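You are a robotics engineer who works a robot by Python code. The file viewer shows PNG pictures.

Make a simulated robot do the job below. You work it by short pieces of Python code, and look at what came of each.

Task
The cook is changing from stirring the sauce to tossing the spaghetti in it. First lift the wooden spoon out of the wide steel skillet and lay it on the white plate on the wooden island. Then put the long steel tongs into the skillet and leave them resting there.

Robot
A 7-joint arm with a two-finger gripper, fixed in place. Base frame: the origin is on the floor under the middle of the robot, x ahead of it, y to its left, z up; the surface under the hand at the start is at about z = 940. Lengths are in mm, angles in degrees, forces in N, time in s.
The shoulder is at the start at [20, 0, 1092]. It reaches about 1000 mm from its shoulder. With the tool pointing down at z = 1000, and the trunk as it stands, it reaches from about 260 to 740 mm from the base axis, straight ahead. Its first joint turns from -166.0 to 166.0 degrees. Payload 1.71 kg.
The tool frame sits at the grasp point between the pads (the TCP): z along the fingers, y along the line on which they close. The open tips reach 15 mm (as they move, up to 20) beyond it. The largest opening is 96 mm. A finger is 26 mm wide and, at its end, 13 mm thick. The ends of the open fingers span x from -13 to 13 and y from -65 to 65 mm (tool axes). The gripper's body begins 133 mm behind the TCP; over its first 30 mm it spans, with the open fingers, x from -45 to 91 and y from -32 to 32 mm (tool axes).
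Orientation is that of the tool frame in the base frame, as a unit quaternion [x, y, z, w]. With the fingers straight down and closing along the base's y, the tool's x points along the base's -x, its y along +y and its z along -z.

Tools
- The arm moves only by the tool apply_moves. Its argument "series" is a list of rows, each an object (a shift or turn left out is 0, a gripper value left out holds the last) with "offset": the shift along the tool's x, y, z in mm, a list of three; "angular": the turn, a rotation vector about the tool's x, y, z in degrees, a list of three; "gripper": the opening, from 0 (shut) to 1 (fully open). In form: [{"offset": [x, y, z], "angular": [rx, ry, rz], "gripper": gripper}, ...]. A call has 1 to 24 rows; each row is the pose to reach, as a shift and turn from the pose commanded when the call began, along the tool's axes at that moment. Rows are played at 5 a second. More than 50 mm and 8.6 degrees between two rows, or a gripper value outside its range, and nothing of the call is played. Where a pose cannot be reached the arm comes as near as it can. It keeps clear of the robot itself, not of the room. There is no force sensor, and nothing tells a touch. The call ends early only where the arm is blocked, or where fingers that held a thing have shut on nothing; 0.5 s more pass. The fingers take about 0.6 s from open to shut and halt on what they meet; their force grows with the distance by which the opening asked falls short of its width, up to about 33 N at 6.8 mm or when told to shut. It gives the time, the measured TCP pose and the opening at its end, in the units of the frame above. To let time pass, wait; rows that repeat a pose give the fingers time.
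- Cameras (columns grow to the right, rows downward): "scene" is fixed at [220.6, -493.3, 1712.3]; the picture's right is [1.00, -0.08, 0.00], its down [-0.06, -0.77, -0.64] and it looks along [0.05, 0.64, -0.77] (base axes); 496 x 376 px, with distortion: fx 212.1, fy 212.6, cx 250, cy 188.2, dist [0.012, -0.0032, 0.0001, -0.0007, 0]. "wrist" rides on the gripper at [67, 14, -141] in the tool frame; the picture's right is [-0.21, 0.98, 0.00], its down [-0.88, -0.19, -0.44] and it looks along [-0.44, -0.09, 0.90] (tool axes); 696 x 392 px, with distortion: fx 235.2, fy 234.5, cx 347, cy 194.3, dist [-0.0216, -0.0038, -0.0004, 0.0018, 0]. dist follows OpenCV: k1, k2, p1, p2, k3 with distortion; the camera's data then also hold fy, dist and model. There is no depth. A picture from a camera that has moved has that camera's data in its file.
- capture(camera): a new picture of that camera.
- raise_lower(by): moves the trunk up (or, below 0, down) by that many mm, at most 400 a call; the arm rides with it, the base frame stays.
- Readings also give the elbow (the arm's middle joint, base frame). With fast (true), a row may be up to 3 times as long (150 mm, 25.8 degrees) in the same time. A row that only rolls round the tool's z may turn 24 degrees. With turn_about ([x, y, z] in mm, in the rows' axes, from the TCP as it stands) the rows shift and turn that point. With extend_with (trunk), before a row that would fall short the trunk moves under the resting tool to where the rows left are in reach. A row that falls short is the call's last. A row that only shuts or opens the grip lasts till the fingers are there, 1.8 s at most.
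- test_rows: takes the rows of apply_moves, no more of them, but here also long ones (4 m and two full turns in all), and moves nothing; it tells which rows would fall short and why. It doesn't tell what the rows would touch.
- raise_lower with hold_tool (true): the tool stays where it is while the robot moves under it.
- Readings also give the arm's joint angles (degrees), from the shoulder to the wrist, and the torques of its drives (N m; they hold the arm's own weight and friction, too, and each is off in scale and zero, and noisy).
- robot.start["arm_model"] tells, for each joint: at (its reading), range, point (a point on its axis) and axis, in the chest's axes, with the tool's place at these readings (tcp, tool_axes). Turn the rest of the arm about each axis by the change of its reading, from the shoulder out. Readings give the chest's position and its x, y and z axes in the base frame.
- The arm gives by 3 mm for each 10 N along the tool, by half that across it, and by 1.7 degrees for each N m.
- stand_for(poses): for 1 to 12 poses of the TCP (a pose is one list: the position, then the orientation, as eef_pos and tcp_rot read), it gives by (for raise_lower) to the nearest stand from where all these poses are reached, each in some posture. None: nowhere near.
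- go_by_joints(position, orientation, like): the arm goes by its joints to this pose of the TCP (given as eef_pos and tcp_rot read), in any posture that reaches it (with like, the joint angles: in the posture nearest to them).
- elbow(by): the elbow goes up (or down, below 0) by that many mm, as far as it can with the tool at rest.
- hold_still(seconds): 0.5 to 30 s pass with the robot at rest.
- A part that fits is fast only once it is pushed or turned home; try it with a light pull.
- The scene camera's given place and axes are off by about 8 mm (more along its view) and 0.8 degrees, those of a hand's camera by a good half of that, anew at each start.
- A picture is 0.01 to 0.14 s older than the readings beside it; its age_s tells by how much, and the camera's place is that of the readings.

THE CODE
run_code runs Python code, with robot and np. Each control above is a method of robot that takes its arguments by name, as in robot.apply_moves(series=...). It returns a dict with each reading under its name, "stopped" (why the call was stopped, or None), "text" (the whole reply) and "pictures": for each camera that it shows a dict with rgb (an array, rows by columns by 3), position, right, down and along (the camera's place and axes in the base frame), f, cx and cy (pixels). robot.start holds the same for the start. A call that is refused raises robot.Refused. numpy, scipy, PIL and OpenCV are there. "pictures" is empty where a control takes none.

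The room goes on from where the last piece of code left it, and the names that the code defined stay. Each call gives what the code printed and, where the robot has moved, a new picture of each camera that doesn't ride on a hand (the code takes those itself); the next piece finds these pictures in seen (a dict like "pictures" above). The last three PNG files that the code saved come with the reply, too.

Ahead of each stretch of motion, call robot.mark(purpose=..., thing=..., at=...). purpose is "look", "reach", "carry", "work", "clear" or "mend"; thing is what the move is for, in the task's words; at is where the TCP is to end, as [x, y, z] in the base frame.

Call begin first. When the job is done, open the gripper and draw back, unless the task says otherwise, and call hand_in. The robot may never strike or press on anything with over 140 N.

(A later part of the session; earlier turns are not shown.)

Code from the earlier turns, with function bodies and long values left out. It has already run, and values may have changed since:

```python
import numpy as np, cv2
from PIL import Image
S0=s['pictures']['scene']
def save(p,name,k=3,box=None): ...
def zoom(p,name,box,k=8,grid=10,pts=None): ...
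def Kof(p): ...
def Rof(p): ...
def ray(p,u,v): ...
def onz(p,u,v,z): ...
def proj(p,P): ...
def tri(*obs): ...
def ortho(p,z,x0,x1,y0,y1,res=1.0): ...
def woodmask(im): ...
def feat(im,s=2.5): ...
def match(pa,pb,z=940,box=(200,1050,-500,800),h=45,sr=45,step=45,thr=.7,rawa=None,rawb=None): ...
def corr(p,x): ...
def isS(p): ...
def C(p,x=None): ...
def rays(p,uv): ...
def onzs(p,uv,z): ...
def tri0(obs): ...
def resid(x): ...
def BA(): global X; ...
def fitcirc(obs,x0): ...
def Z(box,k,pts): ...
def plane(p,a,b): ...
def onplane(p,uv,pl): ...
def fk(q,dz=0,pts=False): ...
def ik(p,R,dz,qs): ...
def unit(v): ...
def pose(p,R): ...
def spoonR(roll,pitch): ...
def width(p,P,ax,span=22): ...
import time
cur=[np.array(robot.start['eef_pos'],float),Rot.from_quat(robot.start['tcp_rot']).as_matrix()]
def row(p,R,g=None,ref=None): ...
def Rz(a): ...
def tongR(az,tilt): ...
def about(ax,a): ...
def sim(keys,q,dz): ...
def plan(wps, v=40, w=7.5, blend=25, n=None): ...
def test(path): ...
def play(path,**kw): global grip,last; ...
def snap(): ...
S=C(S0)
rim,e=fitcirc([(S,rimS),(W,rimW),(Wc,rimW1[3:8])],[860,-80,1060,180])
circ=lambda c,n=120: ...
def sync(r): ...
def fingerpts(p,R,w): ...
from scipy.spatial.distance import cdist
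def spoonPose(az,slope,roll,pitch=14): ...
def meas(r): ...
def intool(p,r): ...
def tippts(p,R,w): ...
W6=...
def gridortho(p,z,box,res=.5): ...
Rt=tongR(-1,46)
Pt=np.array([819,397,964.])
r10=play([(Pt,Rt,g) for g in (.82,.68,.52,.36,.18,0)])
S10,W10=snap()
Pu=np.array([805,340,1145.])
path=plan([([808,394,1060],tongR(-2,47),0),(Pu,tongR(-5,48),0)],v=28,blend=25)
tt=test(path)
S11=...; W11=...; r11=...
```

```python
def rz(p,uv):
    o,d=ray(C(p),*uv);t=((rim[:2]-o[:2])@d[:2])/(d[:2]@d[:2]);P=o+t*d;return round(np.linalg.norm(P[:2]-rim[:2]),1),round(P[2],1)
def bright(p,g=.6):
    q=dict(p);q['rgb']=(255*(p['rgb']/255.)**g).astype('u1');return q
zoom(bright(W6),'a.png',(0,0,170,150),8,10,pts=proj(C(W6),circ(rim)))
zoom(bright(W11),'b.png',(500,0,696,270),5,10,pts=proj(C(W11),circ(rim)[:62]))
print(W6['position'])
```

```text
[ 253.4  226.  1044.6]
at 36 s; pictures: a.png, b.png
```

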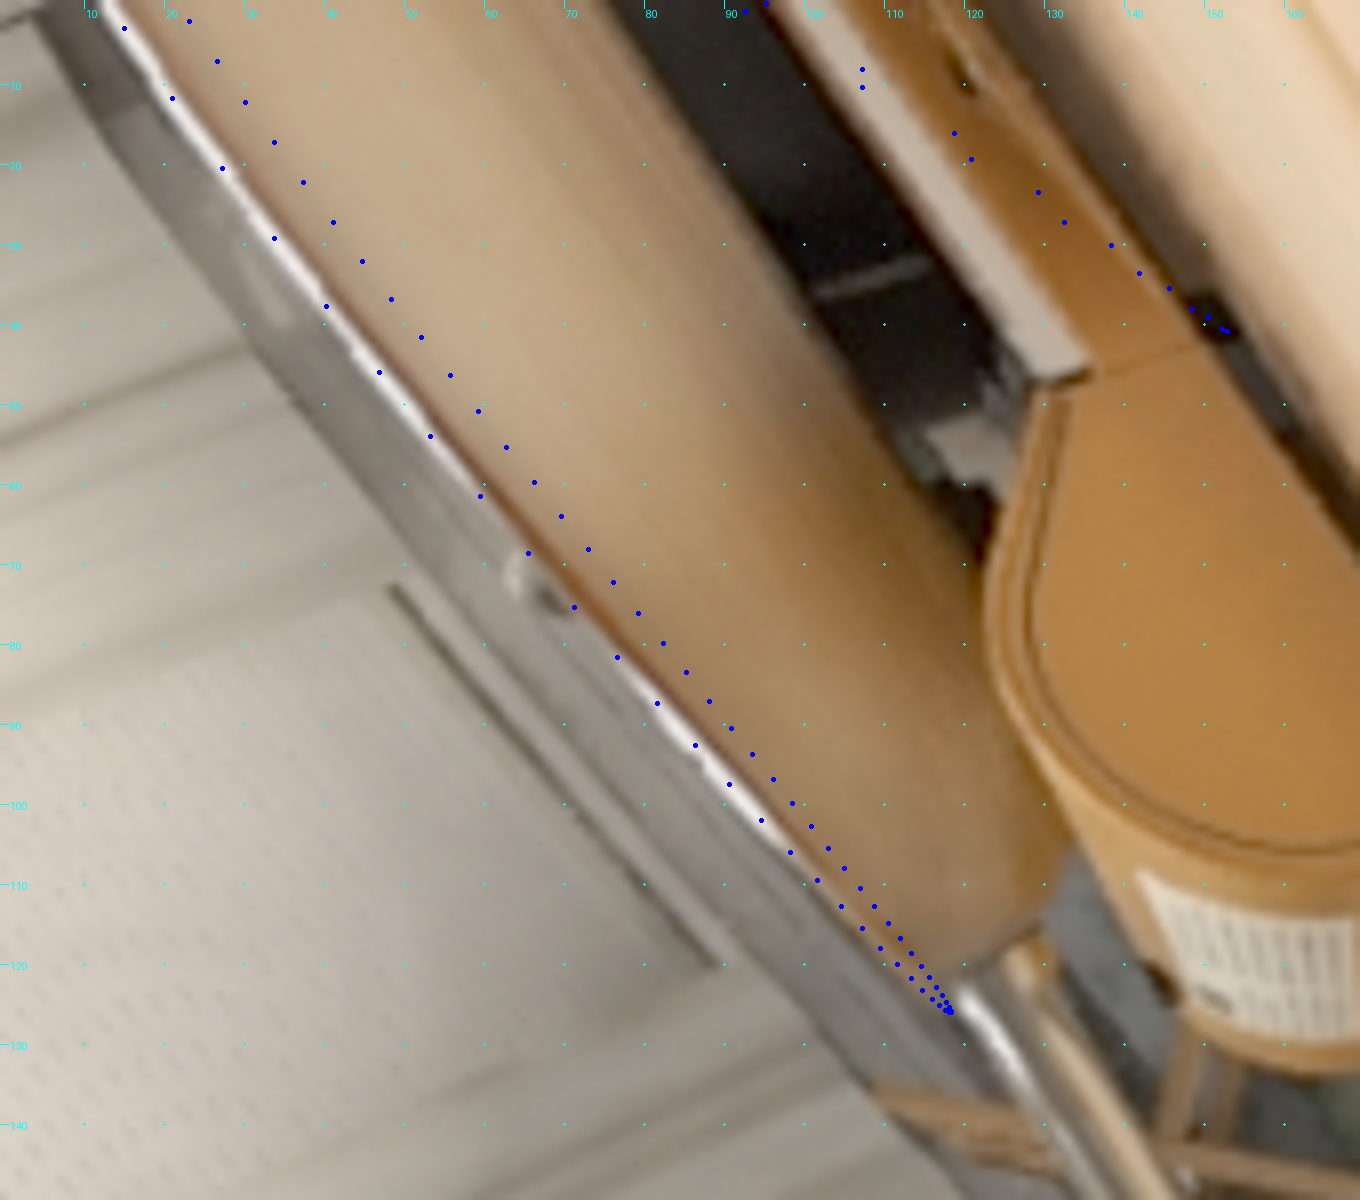

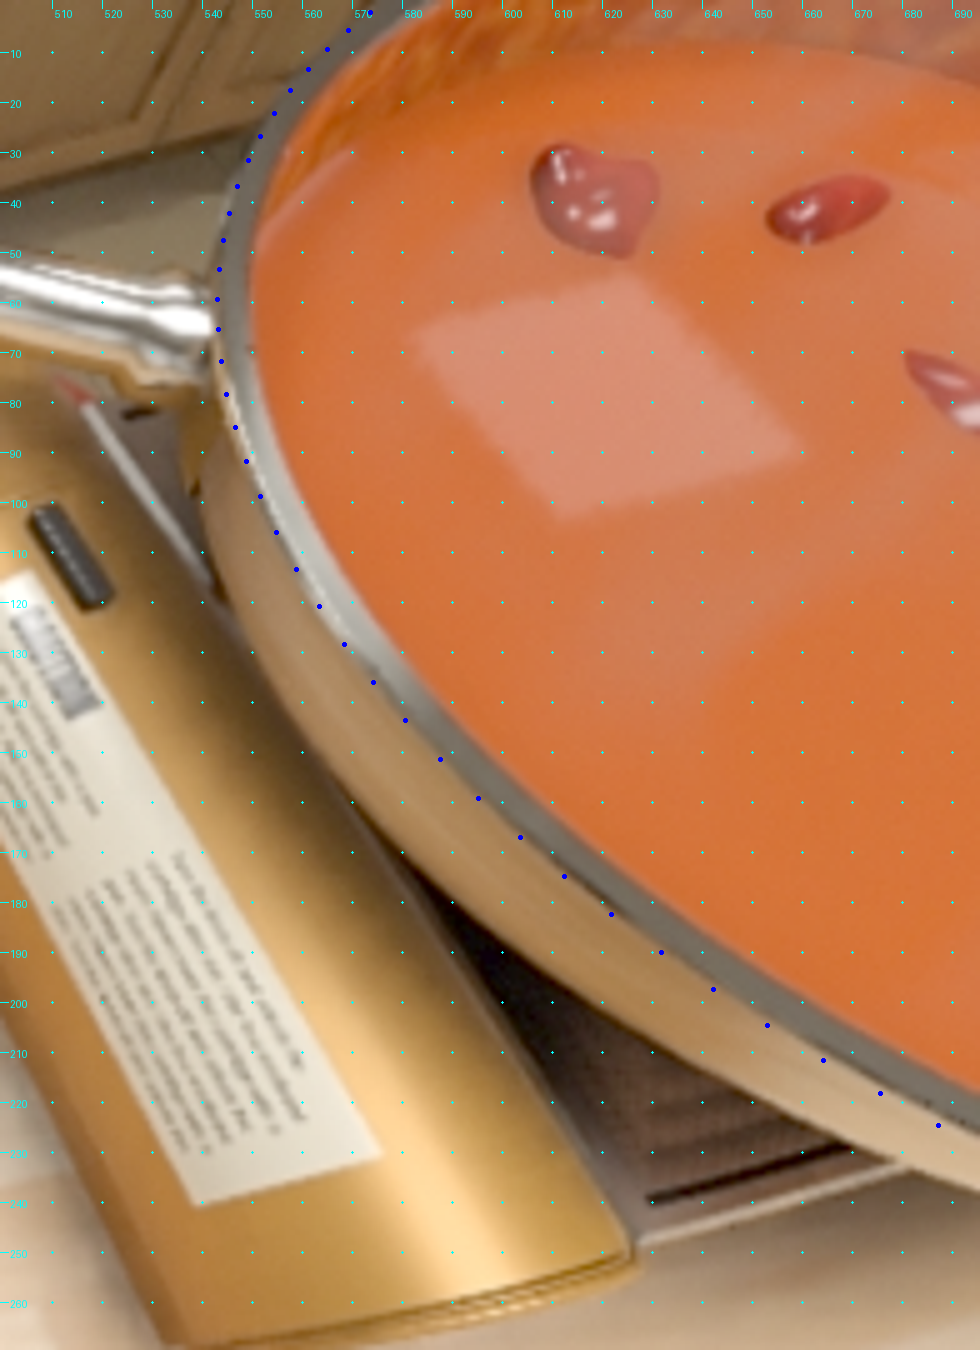

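```python
def oncyl(p,uv,r):
    o,d=ray(C(p),*uv);e=o[:2]-rim[:2];a=d[:2]@d[:2];b=e@d[:2];D=b*b-a*(e@e-r*r)
    return None if D<0 else round((o+d*(-b-np.sqrt(D))/a)[2],1)
for uv in [(76,0),(89,20),(101.5,38),(115,59),(130,110)]: print('W6',[oncyl(W6,uv,r) for r in (130,145,160,170)])
for uv in [(13,0),(47,46),(82,88)]: print('rim',oncyl(W6,uv,184))
for uv in [(570,160),(600,187),(650,218)]: print('W11',[oncyl(W11,uv,r) for r in (145,155,165)])
p11,R11=meas(r11);T11=intool(S11,r11);p10,R10=meas(r10)
ply=(np.zeros(3),np.array([0,1.,0]))
for uv in Z((290,70),10,[(239,517),(330,550),(340,480),(600,538),(600,487),(950,532),(950,486),(1068,490)]):
    q=onplane(T11,uv,ply);print(q,p10+R10@q)
```

```text
W6 [np.float64(998.9), np.float64(1000.1), np.float64(1001.3), np.float64(1002.2)]
W6 [np.float64(999.2), np.float64(1000.4), np.float64(1001.6), np.float64(1002.5)]
W6 [np.float64(998.6), np.float64(999.9), np.float64(1001.2), np.float64(1002.0)]
W6 [np.float64(998.9), np.float64(1000.4), np.float64(1001.7), np.float64(1002.6)]
W6 [None, None, None, np.float64(1026.9)]
rim 1060.6
rim 1060.5
rim 1060.8
W11 [np.float64(995.8), np.float64(1006.7), np.float64(1017.6)]
W11 [np.float64(997.6), np.float64(1008.5), np.float64(1019.4)]
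W11 [np.float64(993.9), np.float64(1007.8), np.float64(1020.9)]
[-158.34    0.   -153.75] [598.63 402.69 959.87]
[-139.41   -0.   -107.27] [645.05 401.48 940.82]
[-115.68    0.   -136.15] [641.06 401.67 977.99]
[-49.89   0.   -20.27] [769.81 398.38 943.79]
[-36.71   0.   -45.59] [760.96 398.67 970.93]
[62.05  0.   95.91] [931.09 394.35 942.31]
[71.81  0.   70.98] [920.13 394.69 966.74]
[107.37   0.   112.48] [974.64 393.32 963.06]
at 36 s; pictures: none, as the robot has not moved
```

```python
az=-35;dirv=Rz(az)@[1,0,0]
Pin=np.r_[rim[:2],1070.5]+107*dirv;Rin=tongR(az,58.2)
# tong outline in tool frame
th=np.linspace(0,6.283,40)
outl=np.r_[np.c_[-181+42*np.cos(th),0*th,-6.2+19*np.sin(th)],[[d,0,-25.2+6.5*(142-d)/323] for d in np.arange(-140,151,5)]]
outT=outl@tongR(0,45.6)
Pov=Pin+[0,0,30]
path=plan([([890,20,1152],tongR(-26,53),0),(Pin+[0,0,72],tongR(az,56),0),(Pov,Rin,0)],v=36,blend=25);tt=test(path);print(len(path),tt,Pin)
hand=np.linspace([937,85,1052],[1066,314,1100],100)
cl=[(round(cdist(a[0]+outT@a[1].T,circ(rim,360)).min()),round(cdist(a[0]+outT@a[1].T,hand).min())) for a in path];print(cl)
F=Pin+outT@Rin.T;print('final low',F[:,2].min(),'rim',cdist(F,circ([*rim[:3],177],720)).min())
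if tt.startswith('every') and min(min(c) for c in cl)>22:
    robot.mark(purpose='carry',thing='long steel tongs',at=[float(v) for v in Pov])
    r12=play(path);S12,W12=snap();save(W12,'b.png',2);p,R=meas(r12);zoom(S12,'a.png',(340,130,496,270),8,10,pts=proj(S,p+outT[::3]@R.T))
```

```text
17 every row is in reach [ 932.42 -139.16 1070.5 ]
[(222, 98), (194, 81), (163, 66), (133, 60), (106, 65), (85, 72), (71, 78), (63, 83), (58, 91), (50, 106), (40, 123), (37, 140), (42, 158), (57, 174), (65, 185), (45, 186), (32, 186)]
final low 1004.3263411525918 rim 1.7214935049233542
t: 40.2
eef_pos: [930.3, -138.9, 1101.8]
tcp_rot: [0.833, -0.263, 0.463, 0.149]
grip_width: 18.7
joint angles: [-12.7, 71.9, -41.9, 45.7, -4.2, 21.7, -126.6]
joint torques: [-0.5, -31.64, -7.04, -7.89, -0.6, -0.66, -0.09]
elbow: [409.0, 62.7, 1319.4]
joints allow a turn about the tool's z of: [320.0, -60.0]
trunk travel left (down, up): [-300.0, 85.0]
chest position: [20.4, 0.7, 1221.0]
chest axes: [[0.9999, 0.0, -0.0169], [0.0, 1.0, -0.0001], [0.0169, 0.0001, 0.9999]]
err [-2.12  0.26  1.3 ] [-0.23  0.14 -0.19]
at 40 s; pictures: scene, b.png, a.png
```

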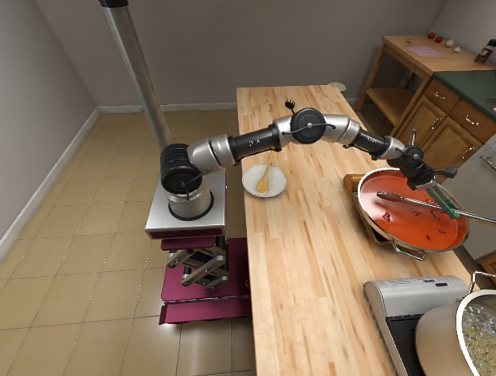

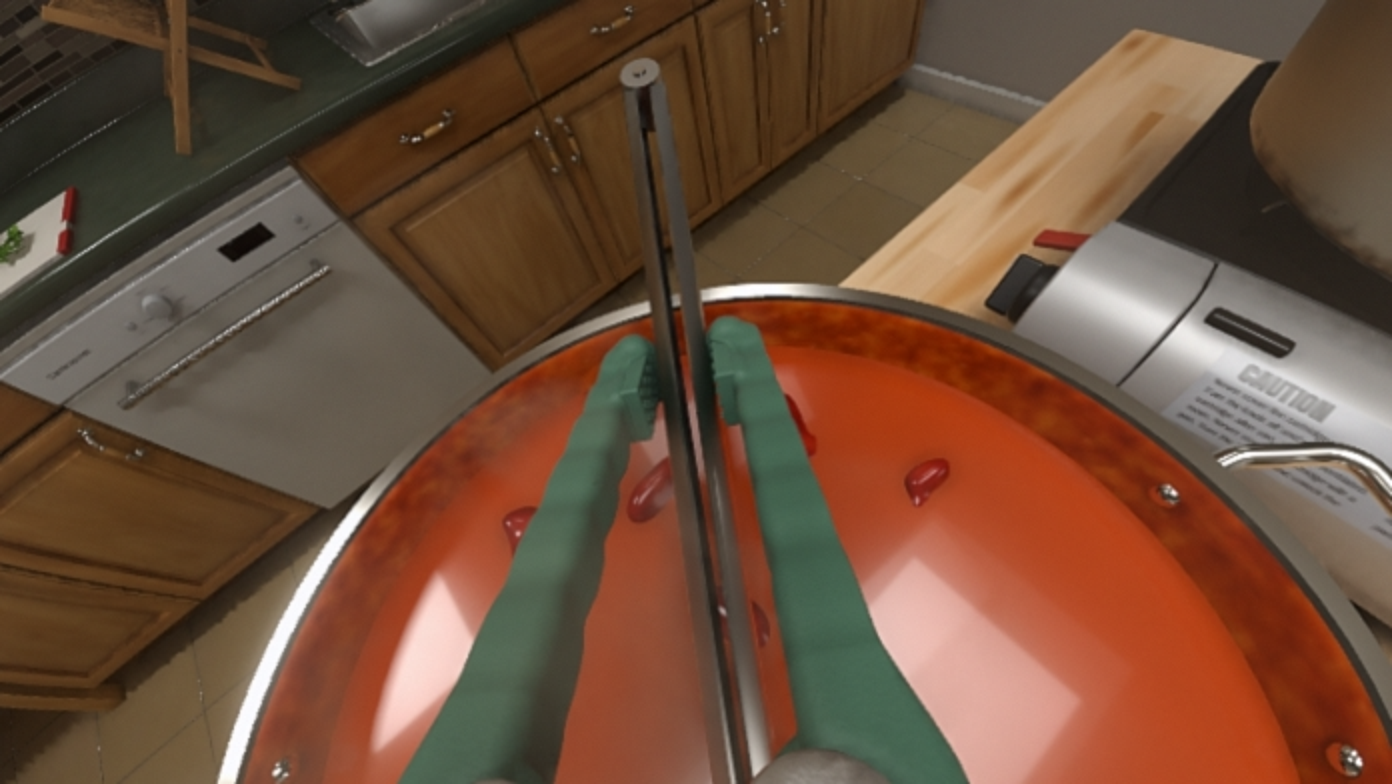

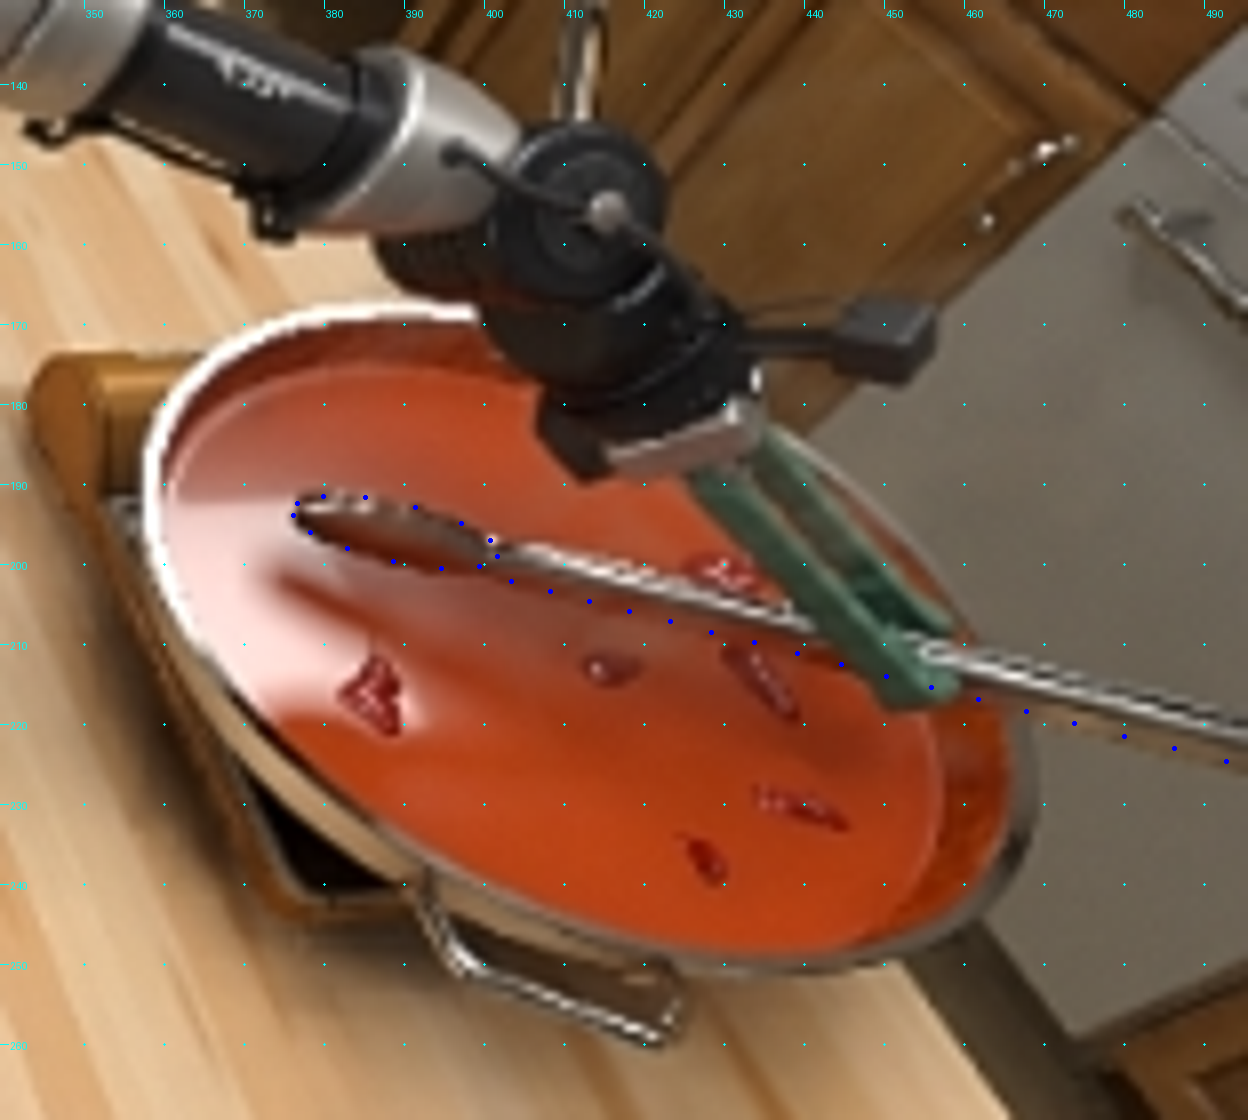

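```python
path=plan([(Pin-[0,0,.5],Rin,0)],v=9);tt=test(path);print(len(path),tt)
if tt.startswith('every'):
    robot.mark(purpose='carry',thing='long steel tongs',at=[float(v) for v in Pin])
    r13=play(path);S13,W13=snap();save(W13,'b.png',2);p,R=meas(r13);zoom(S13,'a.png',(340,130,496,270),8,10,pts=proj(S,p+outT[::3]@R.T))
```

```text
5 every row is in reach
t: 41.8
eef_pos: [930.3, -139.9, 1068.6]
tcp_rot: [0.834, -0.264, 0.462, 0.149]
grip_width: 18.7
joint angles: [-12.7, 74.7, -42.5, 45.4, -4.6, 20.1, -124.2]
joint torques: [-0.14, -30.52, -6.98, -7.79, -0.56, -0.64, -0.15]
elbow: [414.4, 62.0, 1299.6]
joints allow a turn about the tool's z of: [320.0, -60.0]
trunk travel left (down, up): [-300.0, 85.0]
chest position: [20.3, 0.6, 1221.0]
chest axes: [[0.9999, 0.0, -0.0169], [0.0, 1.0, 0.0001], [0.0169, -0.0001, 0.9999]]
err [-2.12 -0.74 -1.4 ] [-0.13  0.27 -0.28]
at 42 s; pictures: scene, b.png, a.png
```

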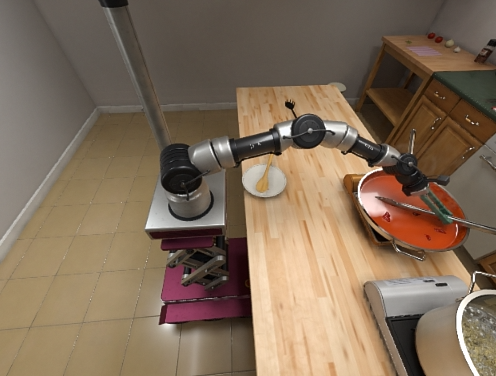

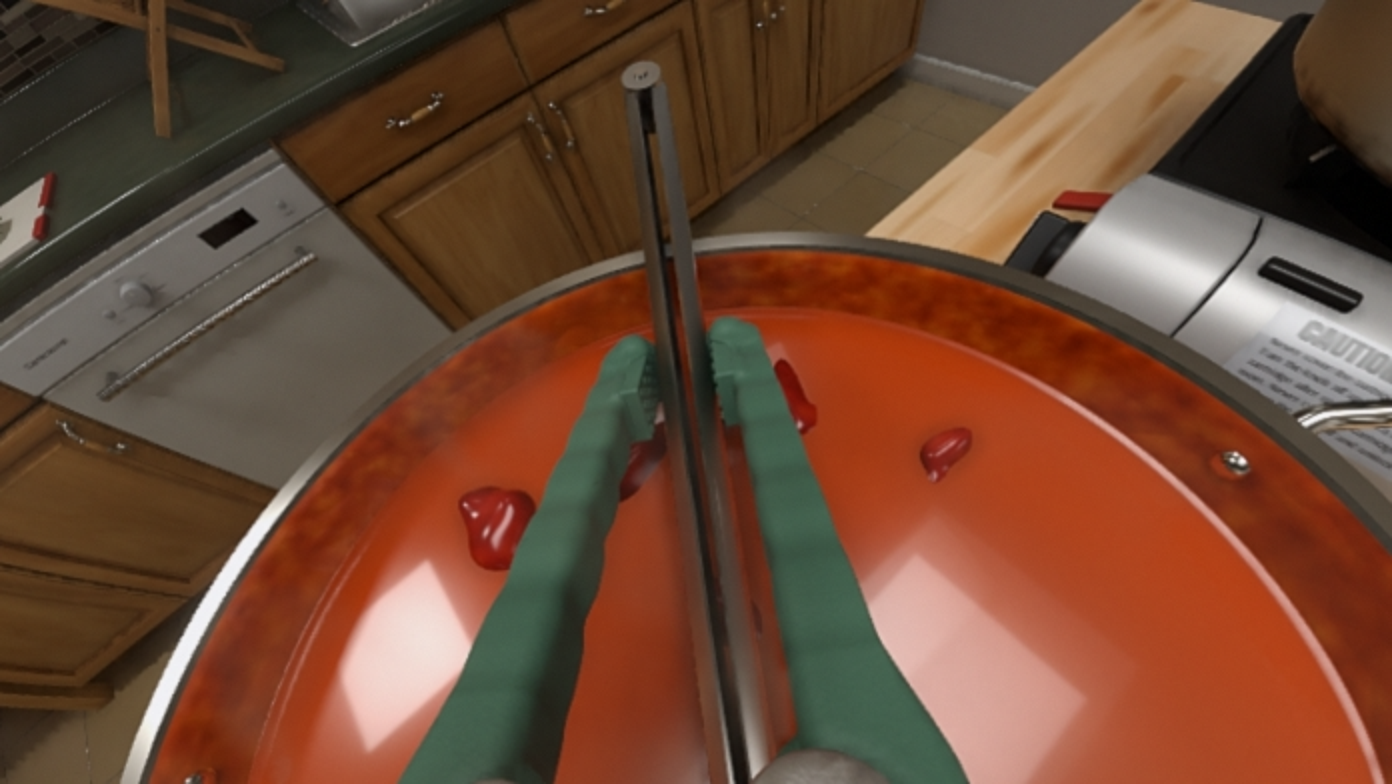

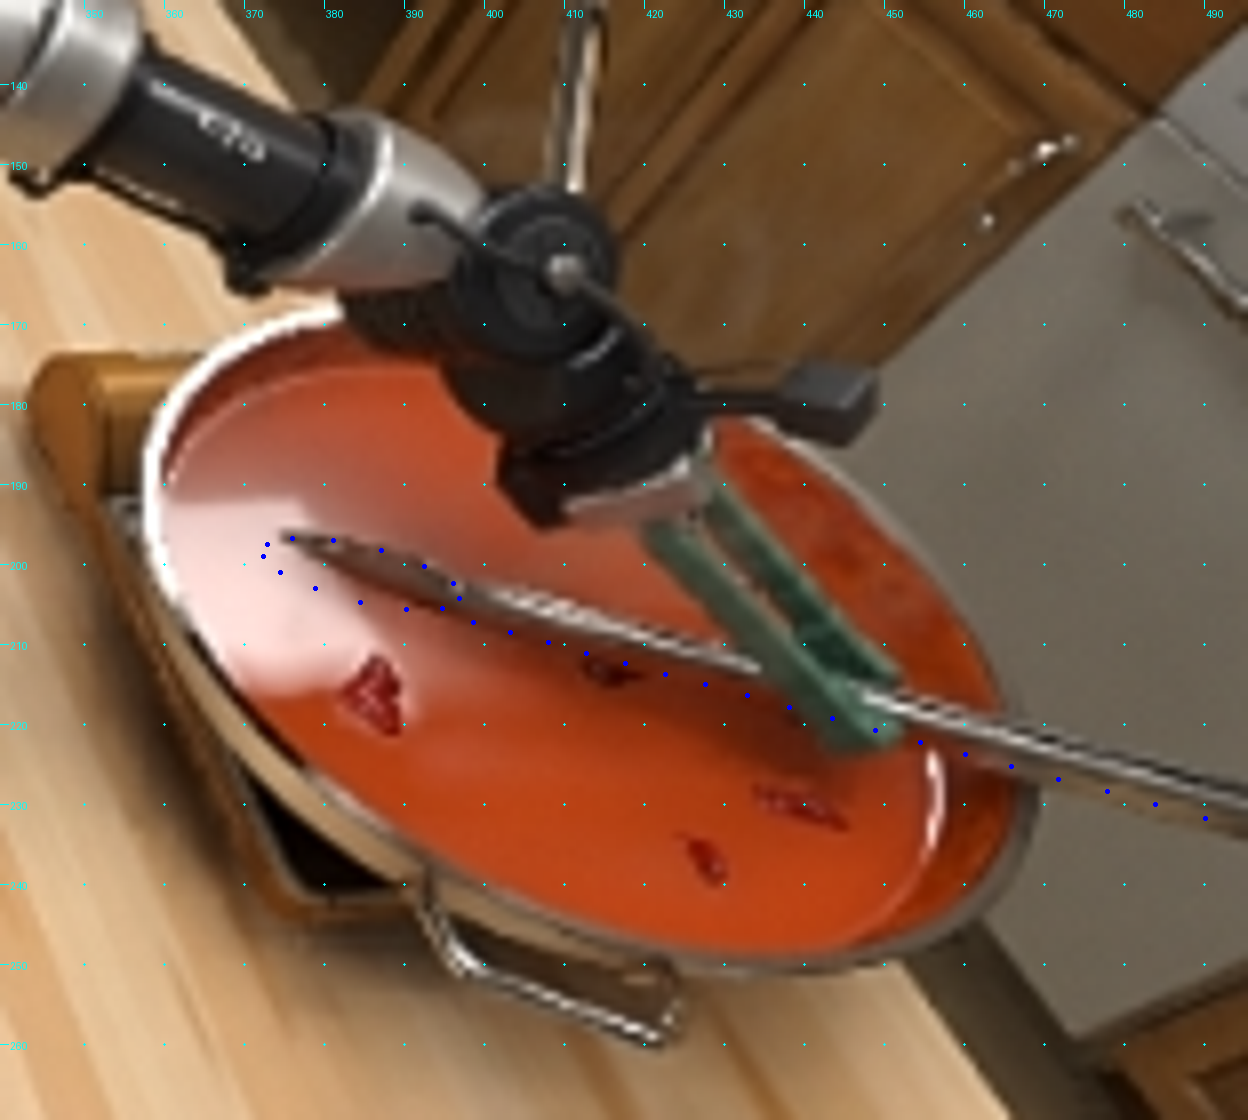

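```python
robot.mark(purpose='clear',thing='long steel tongs',at=[float(v) for v in cur[0]])
r14=play([(cur[0],Rin,g) for g in (.2,.28,.37,.46,.55,.64,.73,.82,.91,1)]);S14,W14=snap();save(W14,'b.png',2);zoom(S14,'a.png',(340,130,496,270),8,0)
```

```text
t: 46.0
eef_pos: [930.1, -140.4, 1068.8]
tcp_rot: [0.833, -0.268, 0.461, 0.148]
grip_width: 95.9
joint angles: [-12.6, 74.6, -42.3, 45.3, -4.7, 20.2, -123.9]
joint torques: [-0.31, -30.31, -6.3, -6.81, -0.44, -0.58, -0.16]
elbow: [411.5, 62.6, 1301.9]
joints allow a turn about the tool's z of: [320.0, -60.0]
trunk travel left (down, up): [-300.0, 85.0]
chest position: [20.2, 0.7, 1221.0]
chest axes: [[0.9999, 0.0, -0.0168], [0.0, 1.0, 0.0], [0.0168, 0.0, 0.9999]]
err [-2.32 -1.24 -1.2 ] [ 0.19  0.22 -0.65]
at 46 s; pictures: scene, b.png, a.png
```

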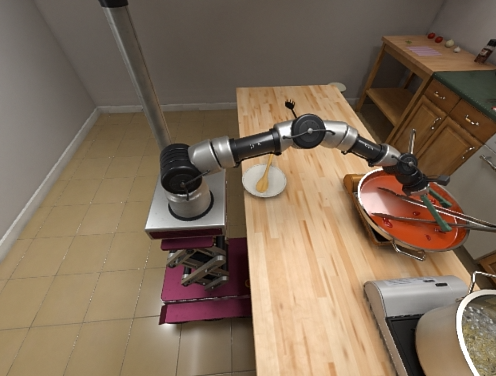

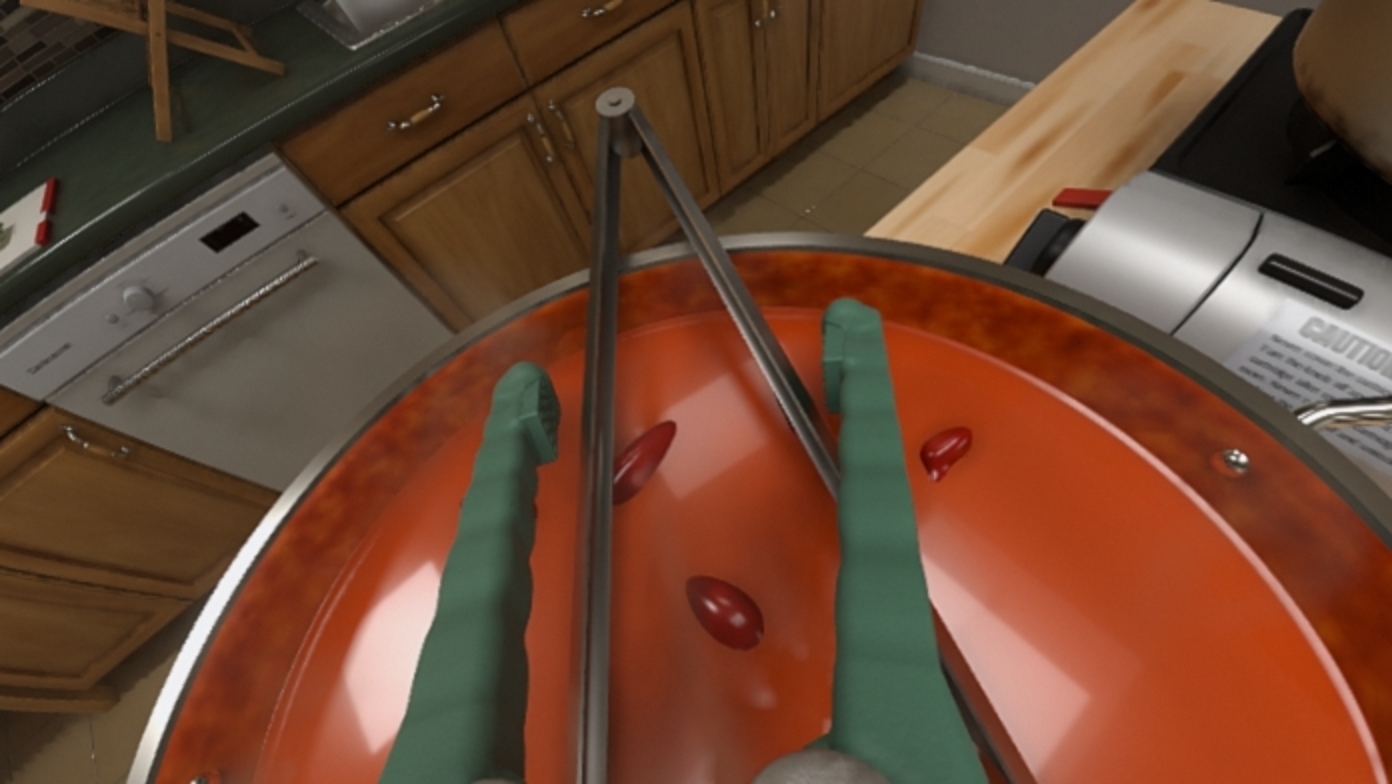

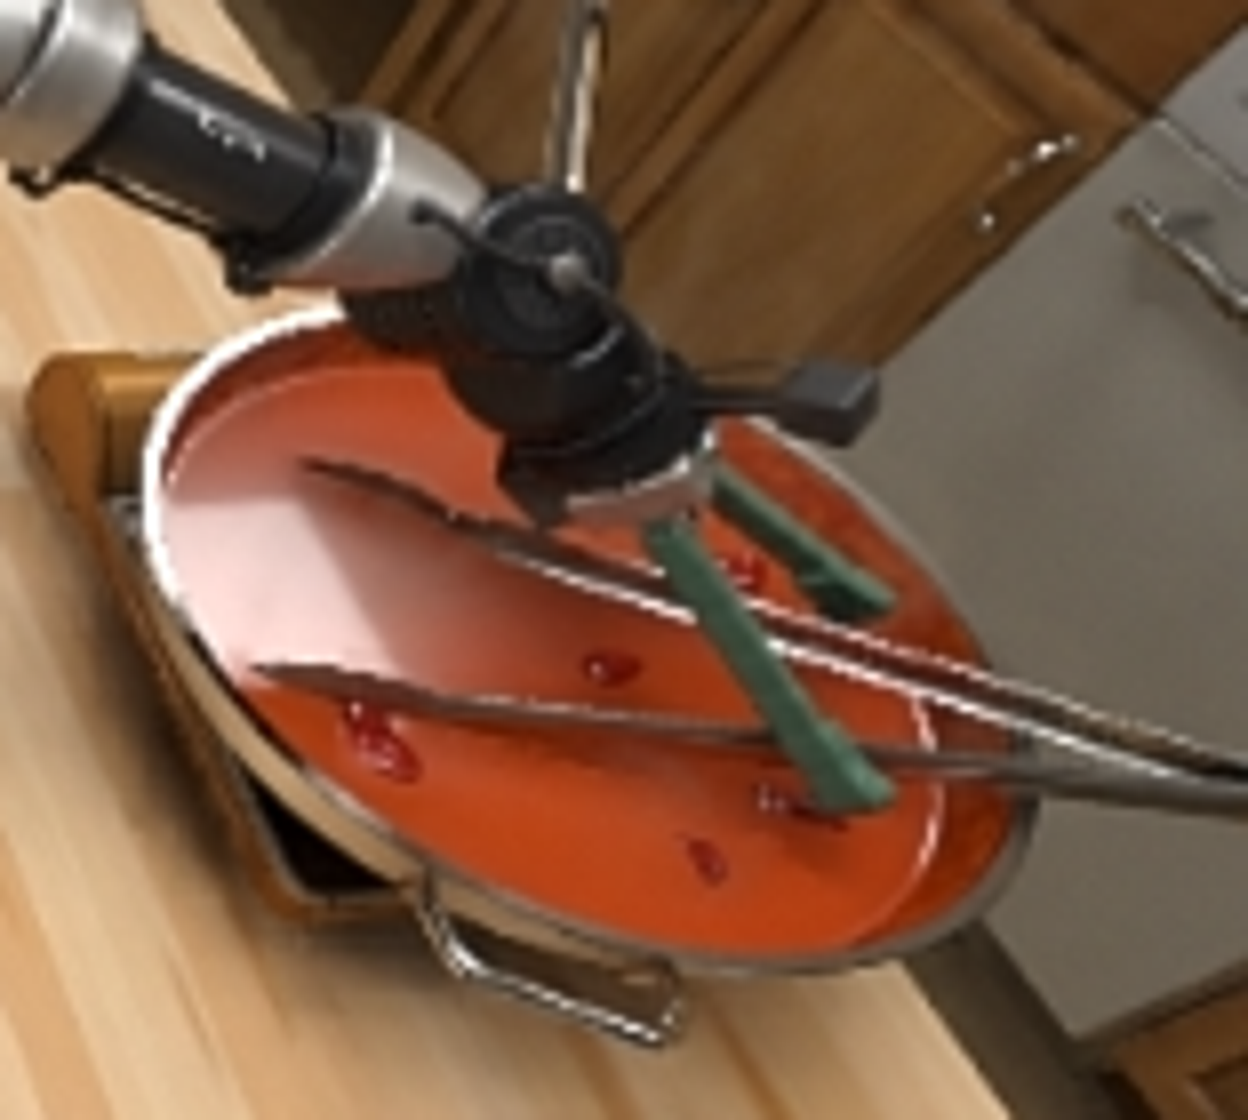

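```python
Pe=np.array([810,-85,1240.])
path=plan([(cur[0]+[0,0,65],Rin,1),(Pe,tongR(az,54),1)],v=30,blend=18);tt=test(path);print(len(path),tt)
if tt.startswith('every'):
    robot.mark(purpose='clear',thing='long steel tongs',at=[float(v) for v in Pe])
    r15=play(path);S15,W15=snap();time.sleep(2.5);S16,W16=snap();save(W16,'b.png',2);save(S16,'a.png',3)
    Image.fromarray(np.hstack([S0['rgb'][80:290,225:],S15['rgb'][80:290,225:],S16['rgb'][80:290,225:]])).resize((271*3*2,420),Image.BICUBIC).save('c.png')
```

```text
10 every row is in reach
t: 48.6
eef_pos: [806.4, -87.2, 1238.4]
tcp_rot: [0.85, -0.269, 0.433, 0.137]
grip_width: 95.9
joint angles: [-28.6, 44.4, -44.7, 79.3, -8.5, 19.8, -131.6]
joint torques: [-0.74, -22.9, -6.81, -8.14, -0.26, -0.66, -0.09]
elbow: [299.2, 117.5, 1492.2]
joints allow a turn about the tool's z of: [350.0, -70.0]
trunk travel left (down, up): [-300.0, 85.0]
chest position: [20.2, 1.0, 1220.5]
chest axes: [[0.9999, 0.0, -0.0168], [0.0, 1.0, -0.0003], [0.0168, 0.0003, 0.9999]]
err [-3.6 -2.2 -1.6] [ 0.01  0.01 -0.12]
at 49 s; pictures: scene, b.png, a.png, c.png
```

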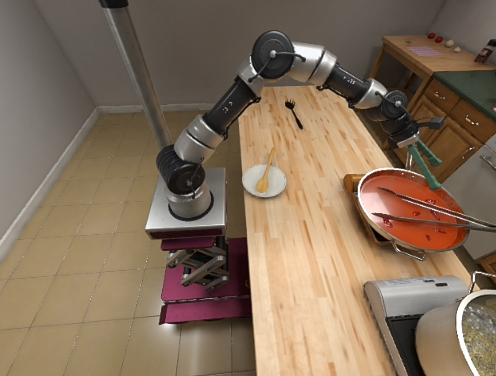

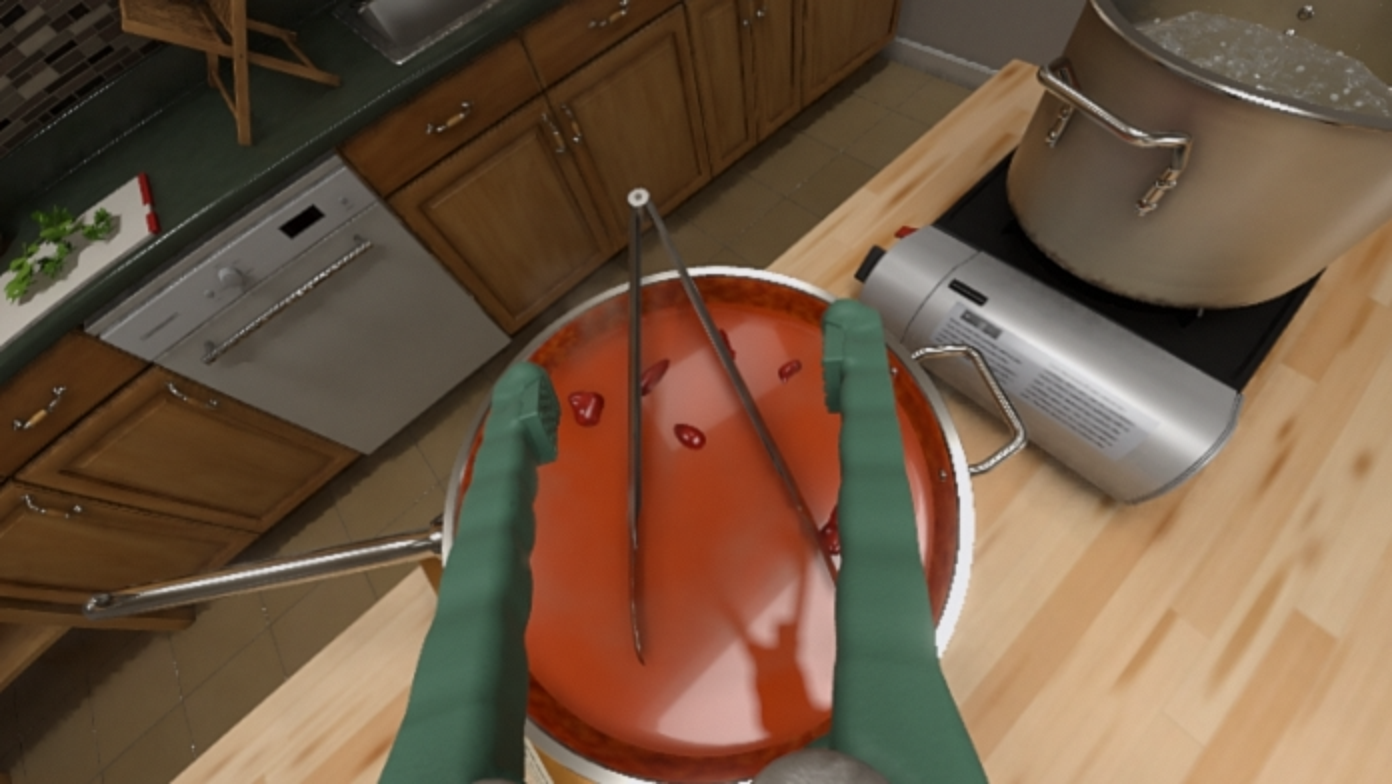

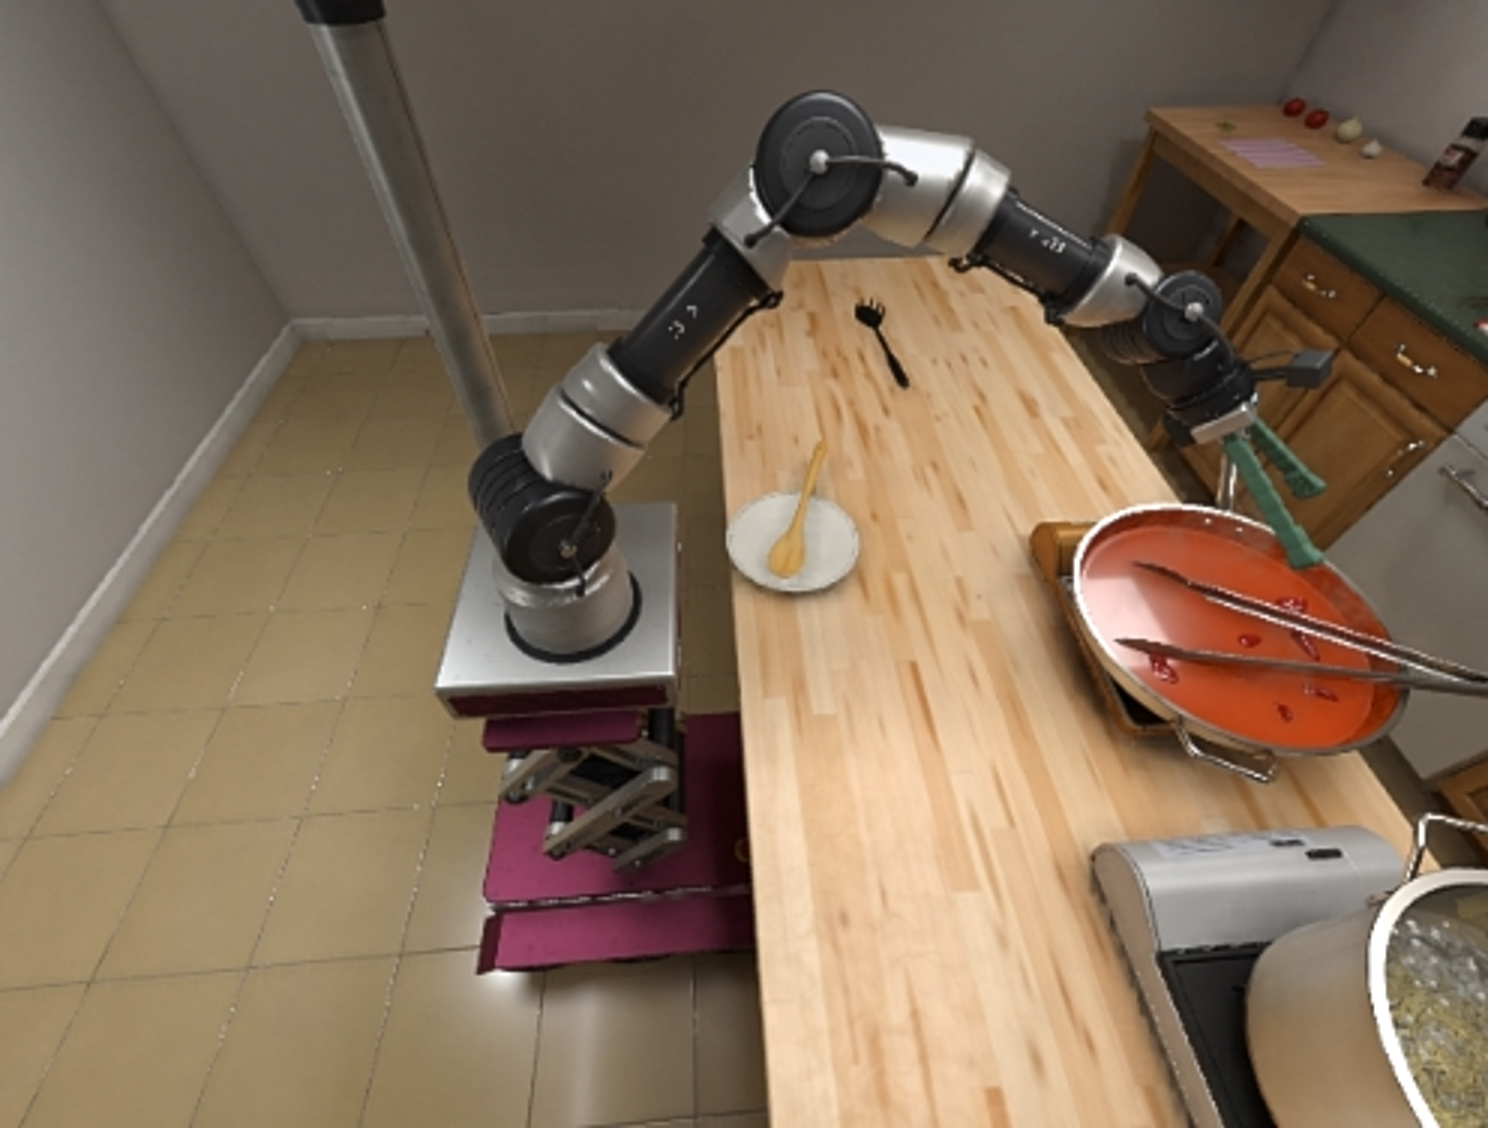

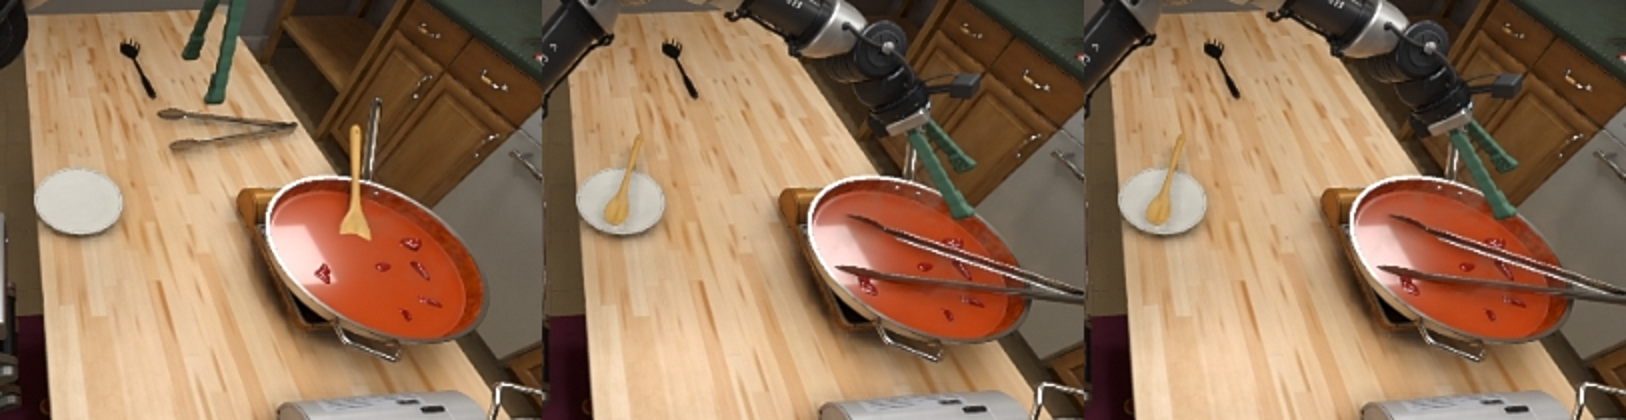

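Request:
hand_in()

```text
Handed in.
```

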